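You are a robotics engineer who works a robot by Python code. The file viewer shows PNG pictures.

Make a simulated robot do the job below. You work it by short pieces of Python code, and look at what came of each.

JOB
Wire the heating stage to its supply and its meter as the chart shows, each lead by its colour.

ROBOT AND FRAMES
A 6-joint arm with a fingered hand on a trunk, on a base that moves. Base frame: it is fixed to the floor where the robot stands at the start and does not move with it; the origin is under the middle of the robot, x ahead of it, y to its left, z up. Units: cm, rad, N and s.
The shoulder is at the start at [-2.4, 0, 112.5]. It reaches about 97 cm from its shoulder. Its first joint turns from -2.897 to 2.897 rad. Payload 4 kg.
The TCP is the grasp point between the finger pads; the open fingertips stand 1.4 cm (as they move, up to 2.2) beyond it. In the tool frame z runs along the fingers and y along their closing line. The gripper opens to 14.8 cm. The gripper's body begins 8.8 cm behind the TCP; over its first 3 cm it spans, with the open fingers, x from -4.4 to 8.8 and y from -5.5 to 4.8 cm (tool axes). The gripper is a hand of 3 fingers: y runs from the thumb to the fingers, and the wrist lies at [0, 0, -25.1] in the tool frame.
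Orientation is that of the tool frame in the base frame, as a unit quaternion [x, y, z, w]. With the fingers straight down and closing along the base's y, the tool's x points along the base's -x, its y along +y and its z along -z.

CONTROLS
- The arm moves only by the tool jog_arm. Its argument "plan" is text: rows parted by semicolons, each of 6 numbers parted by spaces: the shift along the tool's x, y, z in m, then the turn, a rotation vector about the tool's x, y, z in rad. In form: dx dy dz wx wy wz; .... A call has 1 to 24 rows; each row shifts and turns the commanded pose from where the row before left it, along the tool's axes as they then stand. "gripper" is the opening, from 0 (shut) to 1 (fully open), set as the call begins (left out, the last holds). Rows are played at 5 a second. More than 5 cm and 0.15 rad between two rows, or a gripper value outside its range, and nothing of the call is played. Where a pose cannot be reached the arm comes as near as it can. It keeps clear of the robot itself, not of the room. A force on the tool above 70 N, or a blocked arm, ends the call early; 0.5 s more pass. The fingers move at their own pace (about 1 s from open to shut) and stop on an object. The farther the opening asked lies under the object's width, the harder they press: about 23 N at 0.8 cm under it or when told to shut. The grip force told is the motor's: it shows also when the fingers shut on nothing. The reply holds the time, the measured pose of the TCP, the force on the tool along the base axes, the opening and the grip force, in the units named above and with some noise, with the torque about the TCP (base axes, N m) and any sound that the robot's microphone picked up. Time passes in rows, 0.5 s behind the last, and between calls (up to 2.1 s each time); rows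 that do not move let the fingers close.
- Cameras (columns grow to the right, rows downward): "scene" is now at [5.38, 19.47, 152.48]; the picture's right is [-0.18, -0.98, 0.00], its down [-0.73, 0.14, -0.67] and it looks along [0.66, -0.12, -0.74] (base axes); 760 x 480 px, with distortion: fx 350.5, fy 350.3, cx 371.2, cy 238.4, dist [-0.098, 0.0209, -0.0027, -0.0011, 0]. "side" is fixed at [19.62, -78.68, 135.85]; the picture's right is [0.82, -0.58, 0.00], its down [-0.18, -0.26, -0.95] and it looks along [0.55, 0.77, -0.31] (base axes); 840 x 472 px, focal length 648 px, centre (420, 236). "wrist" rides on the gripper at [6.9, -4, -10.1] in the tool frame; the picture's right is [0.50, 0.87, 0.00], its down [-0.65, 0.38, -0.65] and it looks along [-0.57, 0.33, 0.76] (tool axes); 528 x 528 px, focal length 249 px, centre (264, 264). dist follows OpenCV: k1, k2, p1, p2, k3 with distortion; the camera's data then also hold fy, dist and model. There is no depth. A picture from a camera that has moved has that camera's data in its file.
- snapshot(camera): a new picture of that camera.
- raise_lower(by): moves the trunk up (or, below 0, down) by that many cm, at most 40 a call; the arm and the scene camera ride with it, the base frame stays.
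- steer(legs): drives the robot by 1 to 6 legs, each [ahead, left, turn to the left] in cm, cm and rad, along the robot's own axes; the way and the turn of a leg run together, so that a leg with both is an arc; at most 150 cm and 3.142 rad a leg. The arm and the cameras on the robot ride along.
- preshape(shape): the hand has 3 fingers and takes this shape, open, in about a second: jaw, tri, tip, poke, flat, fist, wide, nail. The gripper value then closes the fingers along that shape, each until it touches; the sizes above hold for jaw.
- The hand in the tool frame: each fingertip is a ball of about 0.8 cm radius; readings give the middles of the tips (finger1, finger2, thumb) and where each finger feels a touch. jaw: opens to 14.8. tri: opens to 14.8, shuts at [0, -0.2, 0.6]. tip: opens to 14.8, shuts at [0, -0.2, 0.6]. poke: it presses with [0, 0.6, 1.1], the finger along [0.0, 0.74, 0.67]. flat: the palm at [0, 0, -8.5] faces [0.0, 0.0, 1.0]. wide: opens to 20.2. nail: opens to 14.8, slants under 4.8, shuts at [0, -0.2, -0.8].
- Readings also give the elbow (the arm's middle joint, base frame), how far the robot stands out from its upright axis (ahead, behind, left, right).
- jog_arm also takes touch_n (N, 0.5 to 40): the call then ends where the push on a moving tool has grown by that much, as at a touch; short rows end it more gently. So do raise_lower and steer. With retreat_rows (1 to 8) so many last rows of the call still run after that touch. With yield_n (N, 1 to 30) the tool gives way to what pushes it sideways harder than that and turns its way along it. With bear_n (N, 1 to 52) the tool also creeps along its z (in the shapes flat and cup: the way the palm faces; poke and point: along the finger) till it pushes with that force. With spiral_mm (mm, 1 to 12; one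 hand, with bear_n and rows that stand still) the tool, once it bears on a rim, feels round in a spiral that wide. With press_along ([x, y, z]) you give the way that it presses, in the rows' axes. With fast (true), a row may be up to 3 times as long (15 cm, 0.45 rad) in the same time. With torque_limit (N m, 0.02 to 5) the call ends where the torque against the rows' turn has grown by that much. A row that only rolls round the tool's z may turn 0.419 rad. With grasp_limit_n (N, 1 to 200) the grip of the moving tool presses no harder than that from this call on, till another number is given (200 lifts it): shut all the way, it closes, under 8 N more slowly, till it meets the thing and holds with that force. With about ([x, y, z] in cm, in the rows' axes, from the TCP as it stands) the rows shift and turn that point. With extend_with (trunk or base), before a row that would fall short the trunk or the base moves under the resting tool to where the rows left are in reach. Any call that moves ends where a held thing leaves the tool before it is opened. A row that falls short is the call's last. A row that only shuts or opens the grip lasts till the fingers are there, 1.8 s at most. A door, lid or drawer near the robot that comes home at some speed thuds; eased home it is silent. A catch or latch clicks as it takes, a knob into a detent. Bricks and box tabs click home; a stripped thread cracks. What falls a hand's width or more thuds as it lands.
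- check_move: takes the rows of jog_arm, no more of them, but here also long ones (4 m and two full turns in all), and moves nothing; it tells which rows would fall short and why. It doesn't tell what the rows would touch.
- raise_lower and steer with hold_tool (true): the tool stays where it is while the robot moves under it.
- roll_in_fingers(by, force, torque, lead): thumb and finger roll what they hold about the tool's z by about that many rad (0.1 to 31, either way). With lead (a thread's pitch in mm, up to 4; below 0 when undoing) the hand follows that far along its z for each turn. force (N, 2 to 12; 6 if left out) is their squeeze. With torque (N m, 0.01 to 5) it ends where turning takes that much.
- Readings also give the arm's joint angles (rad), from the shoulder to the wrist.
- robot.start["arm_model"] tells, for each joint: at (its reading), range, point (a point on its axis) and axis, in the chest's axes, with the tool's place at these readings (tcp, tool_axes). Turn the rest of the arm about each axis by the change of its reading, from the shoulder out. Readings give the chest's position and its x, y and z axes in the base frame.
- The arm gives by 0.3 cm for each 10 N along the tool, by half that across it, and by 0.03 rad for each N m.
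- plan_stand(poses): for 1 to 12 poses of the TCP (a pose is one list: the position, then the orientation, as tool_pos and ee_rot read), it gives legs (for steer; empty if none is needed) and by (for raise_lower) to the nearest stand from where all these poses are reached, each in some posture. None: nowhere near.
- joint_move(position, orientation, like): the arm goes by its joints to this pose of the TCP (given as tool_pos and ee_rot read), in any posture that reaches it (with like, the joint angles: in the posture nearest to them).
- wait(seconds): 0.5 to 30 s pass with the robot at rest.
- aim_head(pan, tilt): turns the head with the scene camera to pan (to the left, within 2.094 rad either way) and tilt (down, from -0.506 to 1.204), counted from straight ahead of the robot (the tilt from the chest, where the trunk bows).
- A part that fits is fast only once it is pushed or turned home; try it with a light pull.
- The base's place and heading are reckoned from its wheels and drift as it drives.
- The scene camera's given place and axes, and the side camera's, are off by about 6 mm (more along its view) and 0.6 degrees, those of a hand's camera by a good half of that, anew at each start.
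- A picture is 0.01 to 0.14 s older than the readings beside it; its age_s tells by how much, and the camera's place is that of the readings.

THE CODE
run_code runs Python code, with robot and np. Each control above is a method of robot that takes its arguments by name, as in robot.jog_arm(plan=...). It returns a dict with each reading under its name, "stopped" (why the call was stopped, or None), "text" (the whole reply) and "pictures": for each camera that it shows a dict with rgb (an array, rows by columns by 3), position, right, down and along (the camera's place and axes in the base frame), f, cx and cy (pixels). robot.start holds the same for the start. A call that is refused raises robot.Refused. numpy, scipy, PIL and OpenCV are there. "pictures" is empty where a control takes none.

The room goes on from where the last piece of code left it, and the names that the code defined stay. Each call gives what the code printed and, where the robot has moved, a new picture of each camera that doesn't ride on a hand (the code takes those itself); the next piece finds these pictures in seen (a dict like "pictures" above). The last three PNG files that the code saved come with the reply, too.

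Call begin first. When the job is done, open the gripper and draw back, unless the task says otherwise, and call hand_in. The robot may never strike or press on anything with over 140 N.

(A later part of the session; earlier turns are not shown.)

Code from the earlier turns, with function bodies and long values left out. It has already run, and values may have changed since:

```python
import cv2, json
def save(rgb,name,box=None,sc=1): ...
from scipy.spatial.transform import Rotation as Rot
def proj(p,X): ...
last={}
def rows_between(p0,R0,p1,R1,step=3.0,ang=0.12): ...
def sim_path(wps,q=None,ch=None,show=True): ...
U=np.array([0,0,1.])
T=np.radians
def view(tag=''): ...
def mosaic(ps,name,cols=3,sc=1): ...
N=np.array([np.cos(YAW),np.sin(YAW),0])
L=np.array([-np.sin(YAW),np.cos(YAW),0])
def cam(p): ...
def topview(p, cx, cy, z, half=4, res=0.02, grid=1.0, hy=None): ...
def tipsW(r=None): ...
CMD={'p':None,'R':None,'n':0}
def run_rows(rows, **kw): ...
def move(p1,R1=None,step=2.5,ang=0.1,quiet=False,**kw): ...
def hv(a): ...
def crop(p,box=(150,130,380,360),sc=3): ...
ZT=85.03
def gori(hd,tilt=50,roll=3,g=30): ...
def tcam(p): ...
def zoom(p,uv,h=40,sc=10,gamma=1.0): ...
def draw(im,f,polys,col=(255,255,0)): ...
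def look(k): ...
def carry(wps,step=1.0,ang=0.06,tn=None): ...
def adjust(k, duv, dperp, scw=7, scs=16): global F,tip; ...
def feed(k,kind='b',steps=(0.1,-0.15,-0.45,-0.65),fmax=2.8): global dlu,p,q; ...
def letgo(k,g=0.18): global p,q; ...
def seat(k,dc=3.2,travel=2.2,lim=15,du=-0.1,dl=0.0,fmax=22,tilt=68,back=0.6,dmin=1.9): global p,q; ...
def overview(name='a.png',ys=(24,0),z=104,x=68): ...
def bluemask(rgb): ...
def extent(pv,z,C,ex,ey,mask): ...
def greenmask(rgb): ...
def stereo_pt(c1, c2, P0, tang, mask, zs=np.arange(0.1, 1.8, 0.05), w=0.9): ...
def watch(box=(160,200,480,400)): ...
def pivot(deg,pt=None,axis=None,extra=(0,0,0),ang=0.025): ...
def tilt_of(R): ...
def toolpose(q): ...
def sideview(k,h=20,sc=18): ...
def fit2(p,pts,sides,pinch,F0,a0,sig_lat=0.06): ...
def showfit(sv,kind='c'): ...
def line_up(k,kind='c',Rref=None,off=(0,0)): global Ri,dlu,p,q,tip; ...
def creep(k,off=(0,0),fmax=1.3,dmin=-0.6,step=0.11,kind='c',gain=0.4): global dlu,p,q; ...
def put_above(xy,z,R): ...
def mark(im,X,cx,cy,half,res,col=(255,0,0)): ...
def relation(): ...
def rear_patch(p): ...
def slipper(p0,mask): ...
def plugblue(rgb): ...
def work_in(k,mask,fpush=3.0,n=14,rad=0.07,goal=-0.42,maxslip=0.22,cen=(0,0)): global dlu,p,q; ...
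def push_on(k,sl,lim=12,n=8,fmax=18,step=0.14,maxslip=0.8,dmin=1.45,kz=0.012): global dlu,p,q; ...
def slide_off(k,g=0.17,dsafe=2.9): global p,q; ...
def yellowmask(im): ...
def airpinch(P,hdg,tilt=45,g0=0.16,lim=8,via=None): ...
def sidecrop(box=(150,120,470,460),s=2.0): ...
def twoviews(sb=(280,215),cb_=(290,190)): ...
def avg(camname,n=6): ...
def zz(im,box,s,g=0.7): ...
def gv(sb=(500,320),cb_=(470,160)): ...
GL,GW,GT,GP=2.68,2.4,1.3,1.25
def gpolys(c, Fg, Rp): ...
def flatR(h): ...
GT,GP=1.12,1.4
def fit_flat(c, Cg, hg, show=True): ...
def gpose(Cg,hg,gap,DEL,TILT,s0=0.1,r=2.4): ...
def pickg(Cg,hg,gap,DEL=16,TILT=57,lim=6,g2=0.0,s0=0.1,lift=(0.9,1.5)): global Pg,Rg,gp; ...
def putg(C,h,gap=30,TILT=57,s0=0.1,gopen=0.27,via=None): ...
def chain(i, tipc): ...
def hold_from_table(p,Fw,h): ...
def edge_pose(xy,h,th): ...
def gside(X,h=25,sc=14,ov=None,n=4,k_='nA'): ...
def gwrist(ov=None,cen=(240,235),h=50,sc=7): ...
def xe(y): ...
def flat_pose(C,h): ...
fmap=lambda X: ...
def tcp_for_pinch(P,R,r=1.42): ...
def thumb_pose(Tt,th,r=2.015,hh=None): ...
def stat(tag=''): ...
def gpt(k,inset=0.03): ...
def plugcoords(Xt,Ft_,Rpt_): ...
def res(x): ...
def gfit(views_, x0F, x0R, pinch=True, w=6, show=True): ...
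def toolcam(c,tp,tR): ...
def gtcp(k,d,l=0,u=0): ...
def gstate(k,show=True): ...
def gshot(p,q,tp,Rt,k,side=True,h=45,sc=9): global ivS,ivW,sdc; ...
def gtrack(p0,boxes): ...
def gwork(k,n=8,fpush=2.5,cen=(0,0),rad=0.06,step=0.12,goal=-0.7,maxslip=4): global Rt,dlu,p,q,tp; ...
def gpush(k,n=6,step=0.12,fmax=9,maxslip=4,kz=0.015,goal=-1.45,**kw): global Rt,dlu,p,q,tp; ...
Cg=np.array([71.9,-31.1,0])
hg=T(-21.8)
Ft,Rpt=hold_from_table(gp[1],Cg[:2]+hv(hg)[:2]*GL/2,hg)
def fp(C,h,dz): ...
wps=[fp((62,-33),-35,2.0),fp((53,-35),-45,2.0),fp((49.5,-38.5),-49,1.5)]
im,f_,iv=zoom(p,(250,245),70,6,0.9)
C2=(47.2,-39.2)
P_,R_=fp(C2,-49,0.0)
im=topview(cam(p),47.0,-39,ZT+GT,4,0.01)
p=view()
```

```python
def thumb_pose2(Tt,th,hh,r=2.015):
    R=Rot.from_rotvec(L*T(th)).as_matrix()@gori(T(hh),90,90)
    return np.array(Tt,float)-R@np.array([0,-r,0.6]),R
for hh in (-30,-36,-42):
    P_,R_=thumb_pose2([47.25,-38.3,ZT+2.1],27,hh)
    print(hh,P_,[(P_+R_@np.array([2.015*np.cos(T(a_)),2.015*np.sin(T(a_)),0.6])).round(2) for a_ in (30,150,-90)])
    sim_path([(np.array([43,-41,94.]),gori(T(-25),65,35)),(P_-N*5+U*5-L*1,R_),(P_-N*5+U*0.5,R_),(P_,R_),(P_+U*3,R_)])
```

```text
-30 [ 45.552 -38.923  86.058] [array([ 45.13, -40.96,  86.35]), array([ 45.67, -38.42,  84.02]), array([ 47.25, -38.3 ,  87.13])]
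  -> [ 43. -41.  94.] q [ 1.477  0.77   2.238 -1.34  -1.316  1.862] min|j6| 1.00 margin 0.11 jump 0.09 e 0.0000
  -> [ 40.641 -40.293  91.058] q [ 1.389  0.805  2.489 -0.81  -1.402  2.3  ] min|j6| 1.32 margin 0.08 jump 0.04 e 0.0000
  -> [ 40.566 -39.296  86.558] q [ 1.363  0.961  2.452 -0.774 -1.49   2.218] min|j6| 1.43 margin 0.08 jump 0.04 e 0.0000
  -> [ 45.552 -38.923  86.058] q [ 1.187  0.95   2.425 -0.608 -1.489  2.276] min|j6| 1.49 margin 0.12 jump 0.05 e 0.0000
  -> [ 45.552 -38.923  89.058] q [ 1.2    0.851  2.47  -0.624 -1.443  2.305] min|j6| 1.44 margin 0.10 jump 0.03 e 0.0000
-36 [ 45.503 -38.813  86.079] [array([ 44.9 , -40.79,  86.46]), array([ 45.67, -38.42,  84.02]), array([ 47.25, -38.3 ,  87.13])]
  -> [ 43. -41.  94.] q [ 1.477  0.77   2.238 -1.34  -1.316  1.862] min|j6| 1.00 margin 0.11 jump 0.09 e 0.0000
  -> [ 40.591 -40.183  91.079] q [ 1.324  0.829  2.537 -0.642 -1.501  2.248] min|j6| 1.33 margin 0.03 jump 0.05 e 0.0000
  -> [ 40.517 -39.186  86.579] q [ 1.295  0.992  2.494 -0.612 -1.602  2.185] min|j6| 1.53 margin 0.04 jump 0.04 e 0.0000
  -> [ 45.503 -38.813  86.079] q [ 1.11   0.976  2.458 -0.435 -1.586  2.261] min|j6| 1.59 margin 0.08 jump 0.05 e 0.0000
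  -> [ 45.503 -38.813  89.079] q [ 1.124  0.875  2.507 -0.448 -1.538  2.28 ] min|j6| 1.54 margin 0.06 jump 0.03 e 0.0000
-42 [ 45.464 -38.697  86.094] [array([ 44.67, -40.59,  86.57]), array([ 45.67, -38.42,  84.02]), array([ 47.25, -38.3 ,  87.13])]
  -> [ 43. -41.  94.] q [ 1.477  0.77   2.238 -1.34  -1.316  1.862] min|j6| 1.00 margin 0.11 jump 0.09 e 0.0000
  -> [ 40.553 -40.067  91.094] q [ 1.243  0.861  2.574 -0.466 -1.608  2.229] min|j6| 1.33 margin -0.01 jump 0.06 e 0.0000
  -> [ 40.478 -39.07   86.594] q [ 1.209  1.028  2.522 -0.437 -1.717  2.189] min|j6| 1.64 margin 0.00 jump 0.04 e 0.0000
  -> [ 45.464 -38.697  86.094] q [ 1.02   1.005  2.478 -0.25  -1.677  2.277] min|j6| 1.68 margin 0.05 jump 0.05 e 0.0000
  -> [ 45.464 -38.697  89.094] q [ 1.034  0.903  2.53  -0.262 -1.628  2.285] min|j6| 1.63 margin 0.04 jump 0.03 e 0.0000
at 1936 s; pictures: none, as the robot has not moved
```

```python
HH=-37
P2,R2=thumb_pose2([47.25,-38.3,ZT+2.2],27,HH)
wps=[(np.array([45,-41.5,94.]),gori(T(-28),60,20)),(np.array([43,-42,94.]),gori(T(-28),65,45)),(P2-N*4.5+U*5-L*1.5,R2),(P2-N*4.5+U*0.3-L*0.5,R2),(P2-N*2.5,R2)]
ok,_=sim_path(wps)
if ok:
    for P_,R_ in wps:
        r=move(P_,R_,step=1.2,ang=0.07,gripper=0.17,touch_n=4)
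        if r['stopped']:break
    Cg=np.array([47.08,-38.92]);hg=T(-78);Rw=flatR(hg);Fw=np.array([*Cg,ZT+GT/2])+Rw[:,0]*GL/2
    p=view();c=cam(p)
    im,f_,iv=zoom(p,proj(c,np.array([*Cg,ZT+0.5])),60,7,0.9);im0=im.copy()
    draw(im,f_,gpolys(c,Fw,Rw));draw(im,f_,[proj(c,np.array([[xe(y),y,ZT] for y in (-33,-43)]))])
    mosaic([im0,im],'a.png',2);print(tipsW())
```

```text
-> [ 45.  -41.5  94. ] q [ 1.374  0.655  2.303 -1.168 -1.131  1.667] min|j6| 0.99 margin 0.12 jump 0.09 e 0.0000
  -> [ 43. -42.  94.] q [ 1.487  0.812  2.196 -1.346 -1.367  2.037] min|j6| 1.16 margin 0.28 jump 0.05 e 0.0000
  -> [ 41.12  -40.625  91.182] q [ 1.298  0.826  2.531 -0.6   -1.501  2.258] min|j6| 1.37 margin 0.04 jump 0.06 e 0.0000
  -> [ 41.046 -39.628  86.482] q [ 1.266  0.994  2.484 -0.569 -1.607  2.198] min|j6| 1.53 margin 0.04 jump 0.04 e 0.0000
  -> [ 43.003 -38.98   86.182] q [ 1.185  0.995  2.481 -0.492 -1.62   2.222] min|j6| 1.61 margin 0.08 jump 0.04 e 0.0000
err 0.22/0.007 p [44.81, -41.54, 93.9] F [0.9, 0.1, -0.1] op 2.54 ff 0.1  
err 0.12/0.003 p [42.95, -42.05, 94.1] F [-0.3, -0.1, 0.2] op 2.56 ff 0.1  
err 0.15/0.005 p [41.0, -40.58, 91.11] F [-0.6, -0.4, -0.2] op 2.56 ff 0.0  
err 0.04/0.005 p [41.03, -39.66, 86.49] F [-0.5, -0.6, -0.1] op 2.56 ff 0.0  
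err 0.03/0.008 p [43.02, -38.96, 86.17] F [-0.6, -0.3, 0.1] op 2.56 ff 0.1  
[[ 42.396 -40.89   86.513]
 [ 43.172 -38.531  84.046]
 [ 44.881 -38.407  87.269]]
at 1946 s; pictures: scene, side, a.png
```

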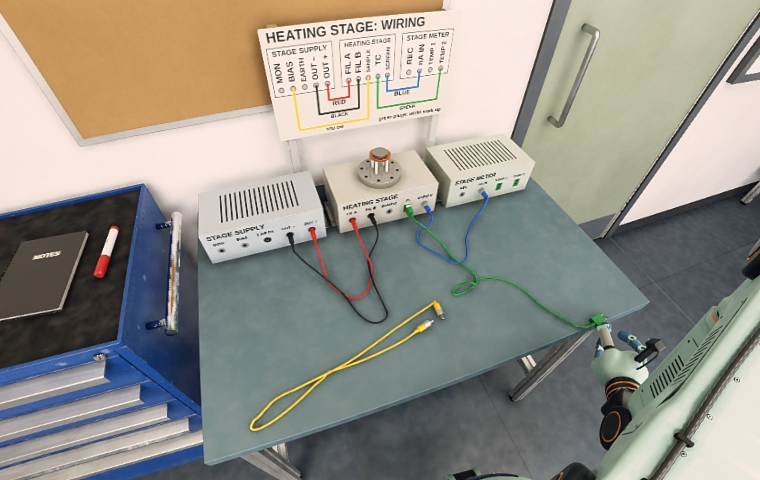

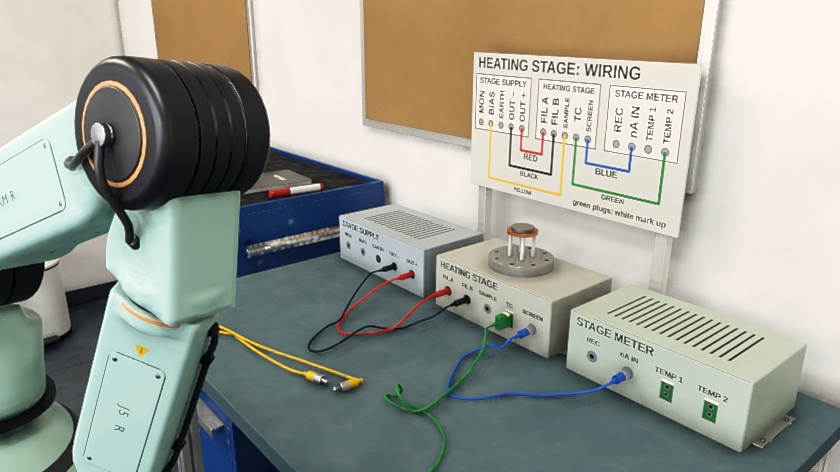

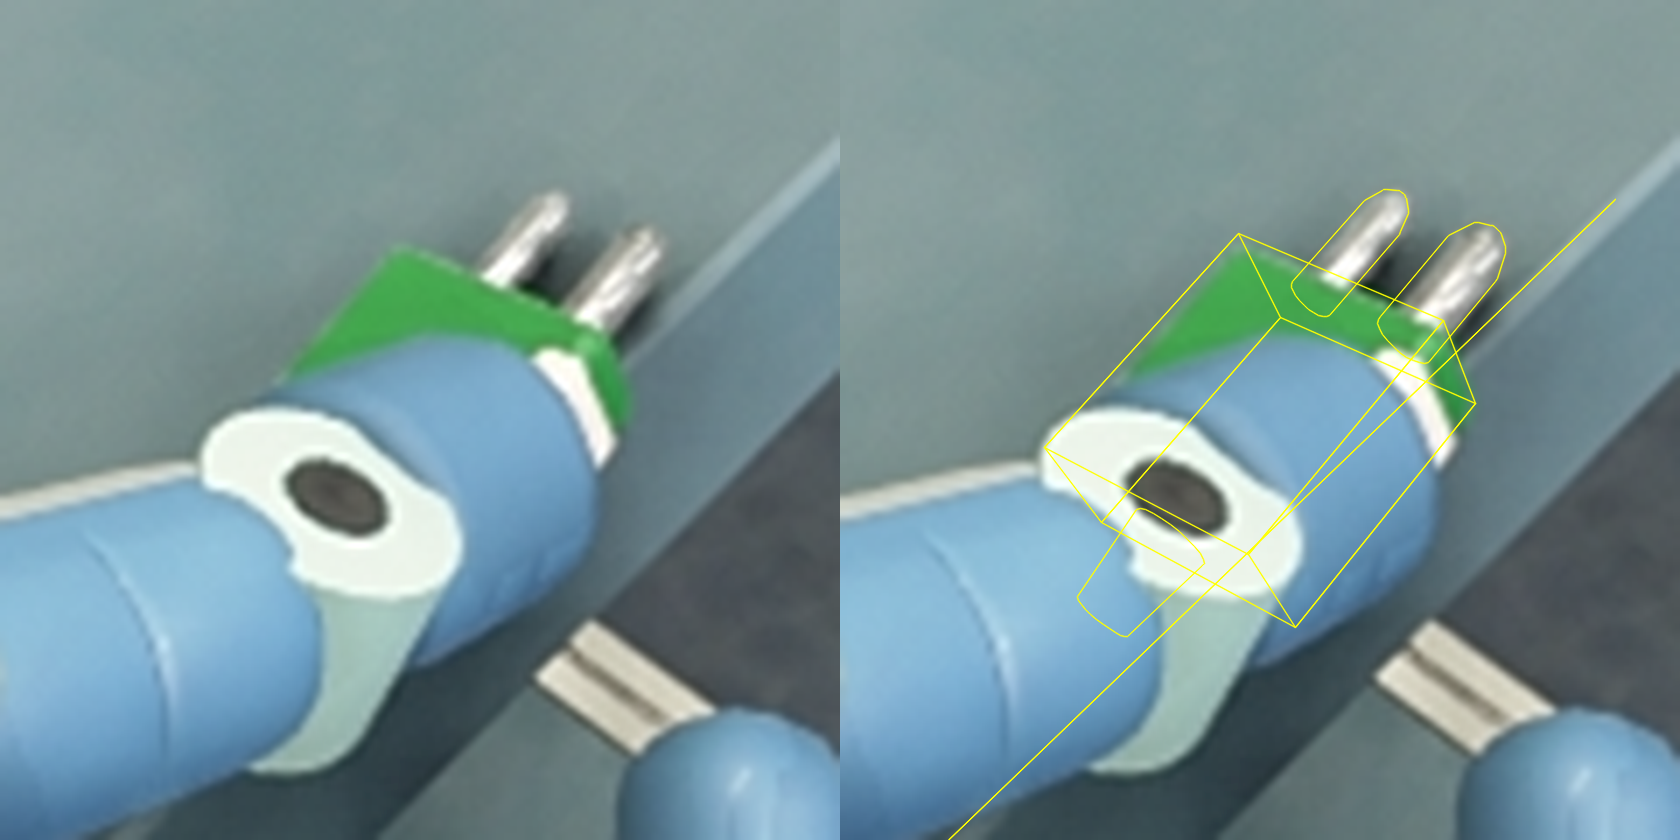

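```python
move(P2-N*0.5,R2,step=0.4,touch_n=2.5)
move(P2-N*0.1,R2,step=0.15,touch_n=2.5);print(tipsW())
for i in range(7):
    r=run_rows(rows_between(CMD['p'],CMD['R'],CMD['p']-U*0.1,CMD['R'],0.2)+[[0]*6]*3)
    print(r['tool_pos'],r.get('mean force'),r.get('touch'),tipsW()[2])
    if r.get('mean force')[2]>1.2: break
p=view();c=cam(p)
im,f_,iv=zoom(p,(250,235),70,6,0.9);draw(im,f_,gpolys(c,Fw,Rw))
for t in tipsW():
    u=f_(proj(c,t));cv2.circle(im,tuple(int(v) for v in np.ravel(u)),4,(255,0,0),-1);print(t,plugcoords(t,Fw,Rw))
save(im,'a.png')
```

```text
err 0.14/0.008 p [45.0, -38.72, 86.1] F [0.2, -0.8, -0.2] op 2.56 ff 0.0  
err 0.12/0.006 p [45.3, -38.83, 86.25] F [-0.3, 0.1, -0.2] op 2.56 ff 0.0  
[[ 44.687 -40.753  86.596]
 [ 45.499 -38.41   84.126]
 [ 47.189 -38.291  87.359]]
[45.38, -38.9, 86.03] [-0.3, -0.49, 0.08] None [ 47.273 -38.37   87.137]
[45.23, -38.87, 85.96] [0.22, 0.42, 0.23] None [ 47.123 -38.34   87.067]
[45.31, -38.89, 85.81] [0.11, -0.15, -0.15] None [ 47.203 -38.36   86.917]
[45.24, -38.89, 85.86] [0.04, -0.01, 0.79] [None, None, [-0.59, -1.57, 0.82]] [ 47.127 -38.344  86.969]
[45.18, -38.78, 85.88] [0.23, 0.21, 2.12] [None, None, [-0.43, -1.69, 0.76]] [ 47.071 -38.246  86.988]
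[ 44.565 -40.703  86.222] from rear 2.56 from mark -1.63 n -0.63
[ 45.376 -38.356  83.756] from rear 0.43 from mark -0.35 n 1.83
[ 47.071 -38.246  86.988] from rear 0.68 from mark 1.33 n -1.40
at 1954 s; pictures: scene, side, a.png
```

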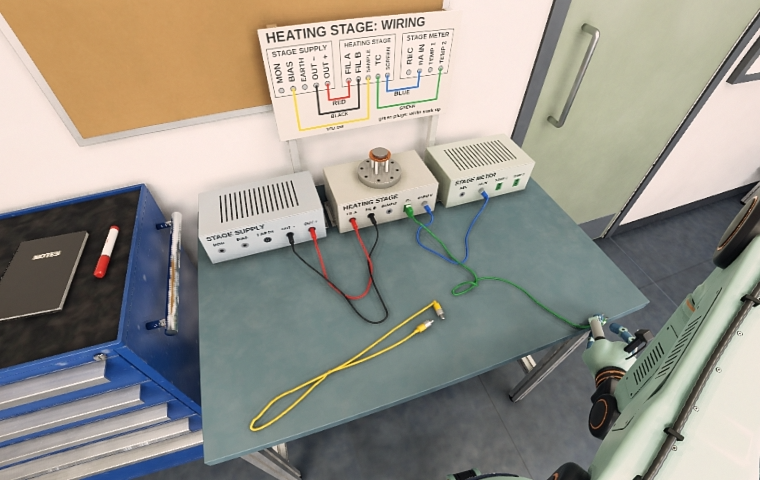

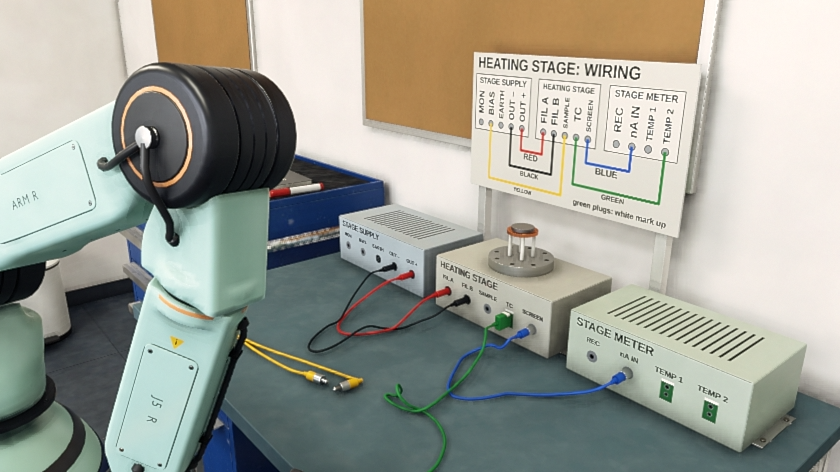

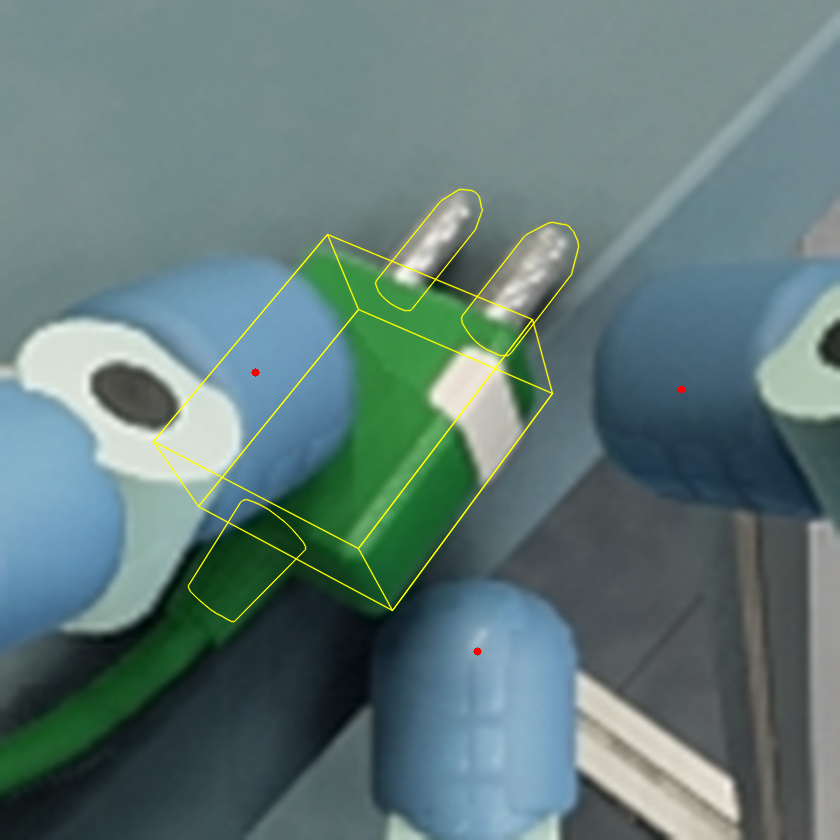

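```python
ims=[]
def shot2():
    global p
    p=view();c=cam(p);im,f_,iv=zoom(p,(250,235),70,6,0.9)
    for t in last['fingertips']:
        u=f_(proj(tcam(p),np.array(t)));cv2.circle(im,tuple(int(v) for v in np.ravel(u)),4,(255,0,0),-1)
    ims.append(im)
run_rows(rows_between(CMD['p'],CMD['R'],CMD['p']-N*0.38,CMD['R'],0.1)+[[0]*6]*2);stat('drag');shot2()
Tt=CMD['p']+CMD['R']@np.array([0,-2.05,0.6]);Rn=Rot.from_rotvec(L*T(-5)).as_matrix()@CMD['R']
move(Tt-Rn@np.array([0,-2.05,0.6]),Rn,step=0.1,ang=0.02,quiet=True);stat('pitch');shot2()
for g in (0.145,0.12):
    R=CMD['R'];d=R@np.array([0,-0.19,0])
    run_rows(rows_between(CMD['p'],R,CMD['p']+d,R,0.3)+[[0]*6]*3,gripper=g,grasp_limit_n=6)
    stat(g);shot2()
mosaic(ims,'a.png',2,0.85)
```

```text
drag op 2.55 ff 0.0 F [1.17, -0.2, 3.24] touch [None, None, [-0.5, -1.8, 1.1]] 
    [[44.39, -40.88, 86.17], [45.2, -38.52, 83.71], [46.89, -38.41, 86.94]] [[1.67, 1.01, 0.62], [-1.83, 1.01, 0.6], [-0.02, -2.16, 0.65]]
pitch op 2.59 ff 0.0 F [0.78, -0.1, 3.25] touch [None, None, [-0.45, -1.73, 0.79]] 
    [[44.23, -40.77, 85.85], [45.26, -38.39, 83.5], [46.49, -38.28, 86.89]] [[1.67, 1.01, 0.62], [-1.83, 1.01, 0.6], [0.01, -2.09, 0.51]]
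0.145 op 2.12 ff 0.1 F [0.5, 0.54, 2.4] touch [None, None, [-0.35, -1.5, 0.81]] 
    [[44.61, -40.58, 85.89], [45.47, -38.42, 83.65], [46.79, -38.32, 86.73]] [[1.58, 0.88, 0.61], [-1.65, 0.99, 0.57], [-0.03, -1.94, 0.63]]
0.12 op 1.86 ff 1.7 F [-0.13, 0.17, 1.03] touch [None, [-0.85, 0.21, 0.32], [-0.37, -1.27, 0.69]] 
    [[44.85, -39.9, 85.86], [45.57, -38.6, 84.31], [46.65, -38.29, 86.71]] [[1.01, 0.61, 0.35], [-1.13, 0.69, 0.53], [-0.04, -1.73, 0.48]]
at 1964 s; pictures: scene, side, a.png
```

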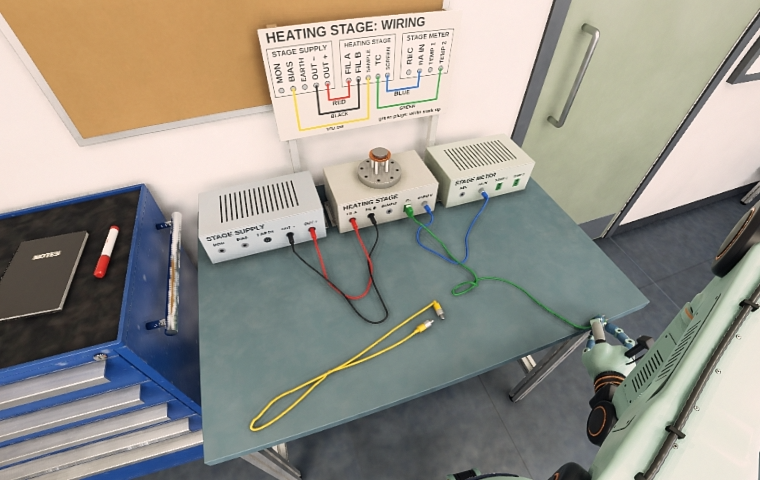

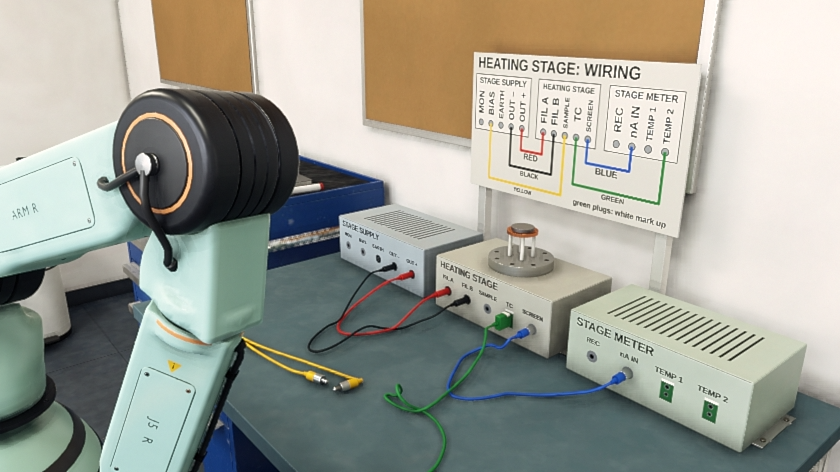

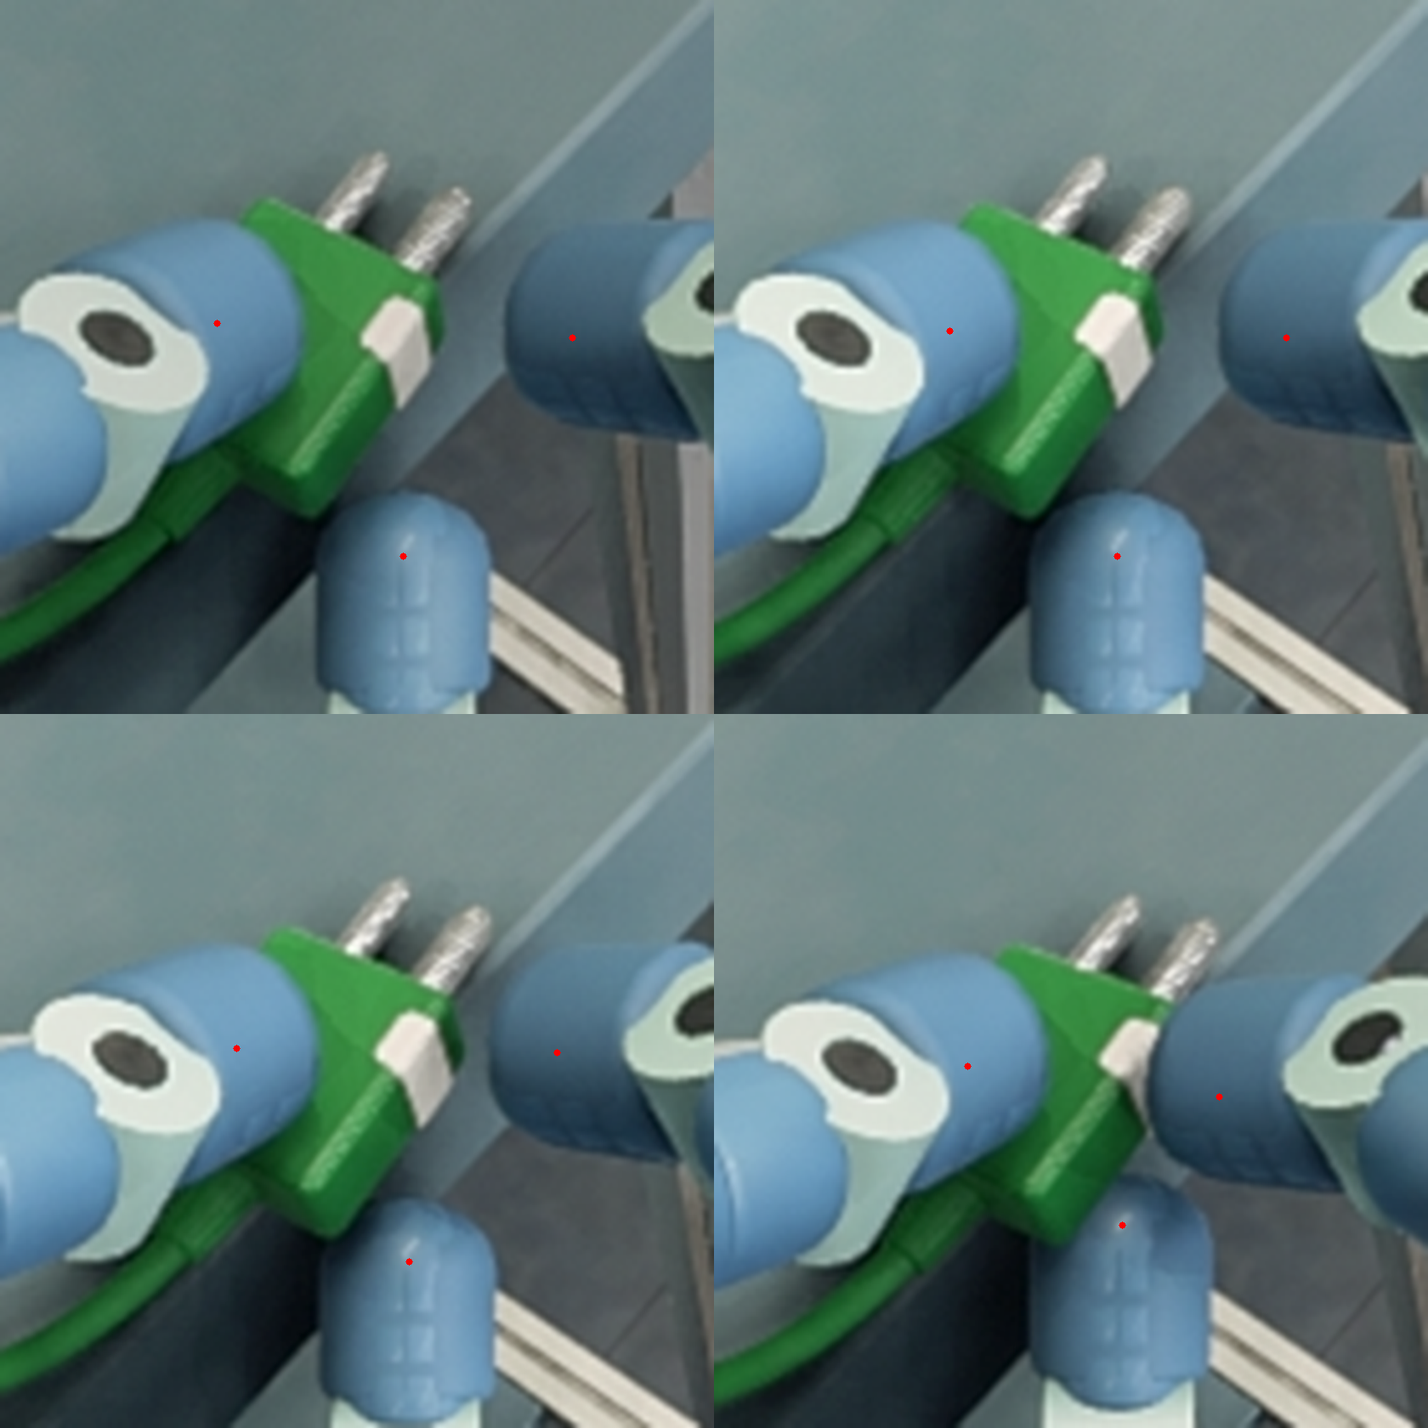

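```python
im,f_,iv=zoom(p,(250,235),70,6,0.9)
ob={k_:iv(v) for k_,v in {'FL-':(342,274),'RM-':(374,568),'RM+':(405,620),'big':(583,246),'small':(492,216),'sl':(225,645)}.items()}
tp,tR=p['tool']
Ft,Rpt=gfit([(tcam(p),ob)],tR.T@(Fw-tp),tR.T@Rw)
for t in last['touch']:
    if t: print(plugcoords(t,Ft,Rpt))
print((tR@Rpt).round(2))
draw(im,f_,gpolys(tcam(p),Ft,Rpt));save(im,'a.png')
```

```text
F [ 0.35 -0.47  2.25] axis [0.63 0.26 0.73] mark [ 0.43  0.66 -0.61] res [ 0.2 -0.6 -1.1  0.4  0.8  1.6 -0.5  0.2 -0.5  0.4  1.2 -1.8  0.4]
    from rear 1.99 from mark -0.96 n -0.25
    from rear 0.80 from mark 0.02 n 1.24
    from rear 0.82 from mark 1.13 n -1.17
   rel pitch 42.7 rel yaw -5.1 rel roll 21.0
from rear 0.70 from mark 0.16 n 0.65
from rear 0.87 from mark 1.18 n -0.61
[[ 0.2  -0.98 -0.  ]
 [-0.98 -0.2  -0.04]
 [ 0.04  0.01 -1.  ]]
at 1964 s; pictures: a.png
```

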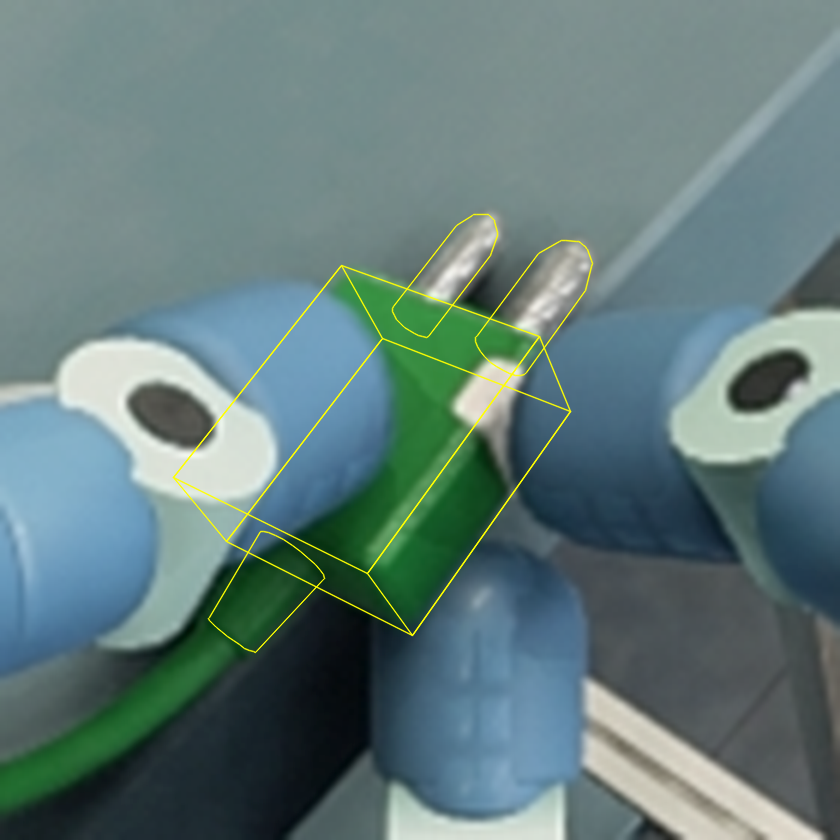

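```python
ims=[]
run_rows(rows_between(CMD['p'],CMD['R'],CMD['p']+U*0.15+N*0.05,CMD['R'],0.3)+[[0]*6]*4,gripper=0.095,grasp_limit_n=6);stat('close');shot2()
move(CMD['p']+U*0.35+N*0.05,step=0.15,quiet=True);stat('lift');shot2()
run_rows(rows_between(CMD['p'],CMD['R'],CMD['p']+U*0.4+N*0.1,CMD['R'],0.15)+[[0]*6]*2,gripper=0.07,grasp_limit_n=6);stat('lift');shot2()
move(CMD['p']+U*0.7+N*0.2,step=0.15,quiet=True);stat('lift');shot2()
mosaic(ims,'a.png',2,0.85)
```

```text
close op 1.88 ff 3.5 F [0.19, 0.13, 0.21] touch [None, [-0.78, 0.31, 0.26], [-0.39, -1.21, 0.68]] 
    [[44.82, -39.75, 86.1], [45.56, -38.37, 84.48], [46.63, -38.14, 86.96]] [[1.01, 0.61, 0.35], [-1.24, 0.7, 0.53], [-0.04, -1.73, 0.48]]
lift op 1.61 ff 3.0 F [-0.38, -0.02, 0.09] touch [None, [-0.78, 0.22, 0.37], [-0.4, -1.03, 0.58]] 
    [[45.12, -39.66, 86.45], [45.66, -38.61, 84.91], [46.7, -38.28, 87.23]] [[0.88, 0.46, 0.33], [-1.03, 0.75, 0.53], [0.0, -1.59, 0.45]]
lift op 1.61 ff 3.1 F [0.04, 0.48, -0.4] touch [None, [-0.83, 0.19, 0.42], [-0.35, -1.05, 0.62]] 
    [[45.08, -39.67, 86.86], [45.62, -38.62, 85.32], [46.66, -38.29, 87.64]] [[0.88, 0.46, 0.33], [-1.03, 0.75, 0.53], [0.0, -1.59, 0.45]]
lift op 1.53 ff 2.9 F [-0.18, -0.08, -0.85] touch [None, [-0.81, 0.25, 0.41], [-0.41, -1.09, 0.58]] 
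    [[45.44, -39.58, 87.48], [46.05, -38.39, 85.83], [47.02, -38.2, 88.26]] [[0.88, 0.46, 0.33], [-1.22, 0.73, 0.53], [0.0, -1.59, 0.45]]
at 1972 s; pictures: scene, side, a.png
```

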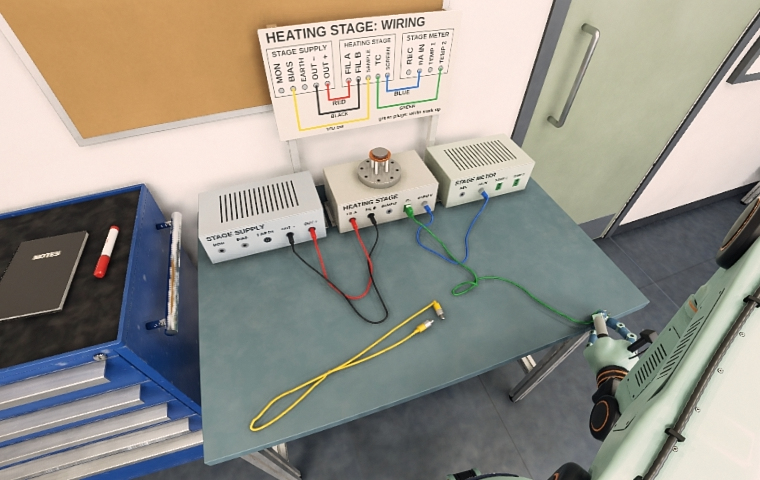

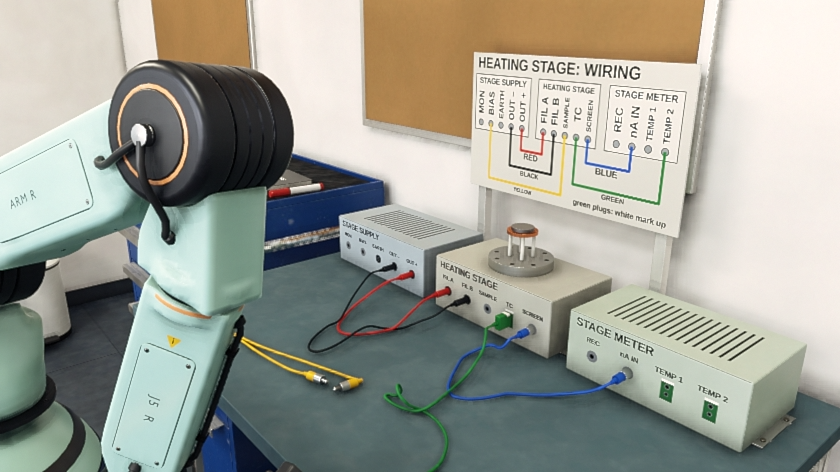

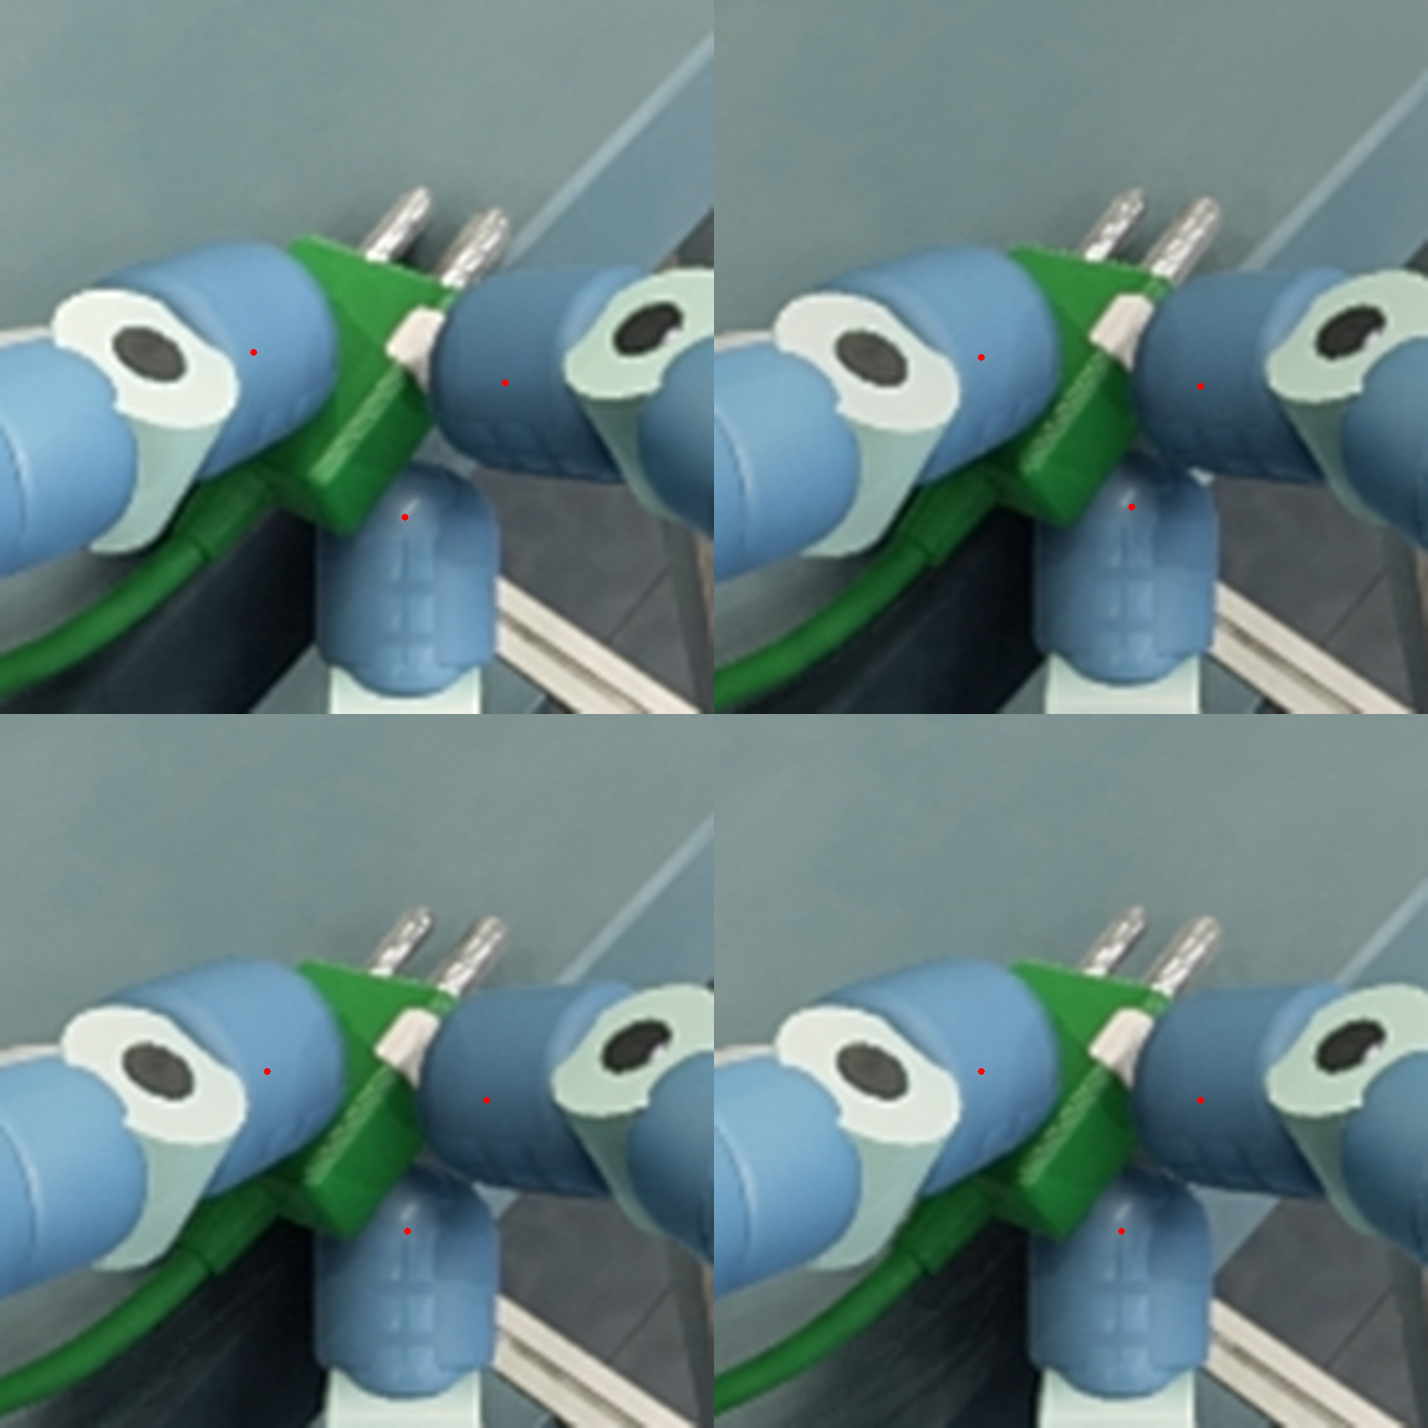

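```python
im,f_,iv=zoom(p,(250,235),70,6,0.9)
ob={k_:iv(v) for k_,v in {'FL-':(354,292),'RM-':(372,551),'RM+':(409,615),'big':(586,242),'small':(501,228),'sl':(245,642)}.items()}
Ft,Rpt=gfit([(tcam(p),ob)],Ft,Rpt)
for t in last['touch']:
    if t: print(plugcoords(t,Ft,Rpt))
draw(im,f_,gpolys(tcam(p),Ft,Rpt));save(im,'a.png')
```

```text
F [ 0.26 -0.33  2.43] axis [0.63 0.26 0.74] mark [ 0.54  0.54 -0.65] res [ 0.2 -0.7 -1.4  0.5  1.9  0.9 -0.6  0.5 -0.3  0.4  0.3 -1.4  0.3]
    from rear 1.73 from mark -0.92 n -0.13
    from rear 0.63 from mark 0.20 n 1.31
    from rear 0.74 from mark 0.73 n -1.26
   rel pitch 42.3 rel yaw -5.2 rel roll 11.2
from rear 0.73 from mark 0.16 n 0.68
from rear 0.73 from mark 0.72 n -0.61
at 1972 s; pictures: a.png
```

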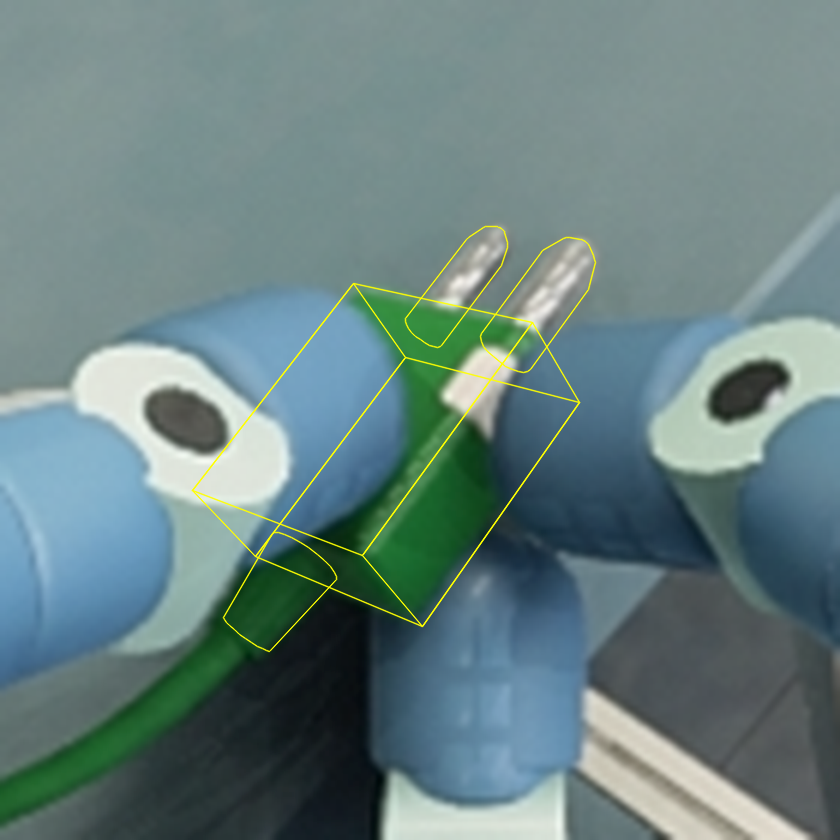

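```python
ims=[]
P0=CMD['p'].copy();R0=CMD['R'].copy()
wps=[(P0+U*3+N*0.5,R0),(np.array([51,-40,91.5]),gori(T(-25),62,80))]
ok=carry(wps,step=0.5,ang=0.04);shot2()
if ok and last['finger_force']>2:
    run_rows([[0]*6]*6,gripper=0.045,grasp_limit_n=5.5);stat('close');shot2()
    ok=carry([(np.array([55,-41,91.5]),gori(T(-15),55,40)),(np.array([62,-41,91.]),gori(T(-8),50,0))],step=0.8,ang=0.07);stat();shot2()
mosaic(ims,'a.png',3,0.75)
```

```text
-> [ 46.157 -38.611  90.362] q [ 1.107  0.887  2.512 -0.435 -1.623  2.337] min|j6| 1.62 margin 0.05 jump 0.04 e 0.0000
  -> [ 51.  -40.   91.5] q [ 1.314  1.032  1.971 -1.355 -1.593  2.593] min|j6| 1.55 margin 0.08 jump 0.09 e 0.0000
err 0.14/0.003 p [46.19, -38.67, 90.24] F [-0.3, 0.0, 0.0] op 1.53 ff 3.3  {'touch': [None, [-0.76, 0.22, 0.39], [-0.45, -1.08, 0.57]]}
err 0.13/0.003 p [51.03, -39.87, 91.49] F [0.6, -0.3, 0.5] op 1.56 ff 3.0  {'touch': [None, [-0.82, 0.07, 0.35], [-0.33, -1.03, 0.64]]}
close op 1.56 ff 2.9 F [0.27, -0.22, -0.1] touch [None, [-0.81, 0.06, 0.42], [-0.33, -1.15, 0.57]] 
    [[51.41, -40.86, 91.68], [51.33, -39.43, 90.28], [51.52, -38.88, 92.71]] [[0.88, 0.46, 0.33], [-1.11, 0.65, 0.43], [0.0, -1.59, 0.45]]
  -> [ 55.  -41.   91.5] q [ 1.221  0.837  1.896 -1.523 -1.197  2.254] min|j6| 1.20 margin 0.44 jump 0.03 e 0.0000
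  -> [ 62. -41.  91.] q [ 0.979  0.684  1.966 -1.215 -0.745  1.622] min|j6| 0.74 margin 0.60 jump 0.07 e 0.0000
err 0.10/0.007 p [54.95, -41.08, 91.53] F [-0.5, -0.7, -0.5] op 1.57 ff 2.8  {'touch': [None, [-0.82, 0.04, 0.5], [-0.38, -1.14, 0.58]]}
err 0.18/0.003 p [62.13, -41.12, 91.01] F [0.1, 0.3, 0.4] op 1.48 ff 3.3  {'touch': [None, [-0.78, 0.11, 0.55], [-0.33, -1.11, 0.62]]}
 op 1.48 ff 3.3 F [0.26, 0.16, -0.18] touch [None, [-0.82, 0.08, 0.5], [-0.37, -1.07, 0.58]] 
    [[63.1, -41.17, 91.41], [61.88, -42.14, 90.14], [62.15, -39.74, 90.11]] [[0.85, 0.38, 0.48], [-1.16, 0.53, 0.48], [0.0, -1.59, 0.45]]
at 1987 s; pictures: scene, side, a.png
```

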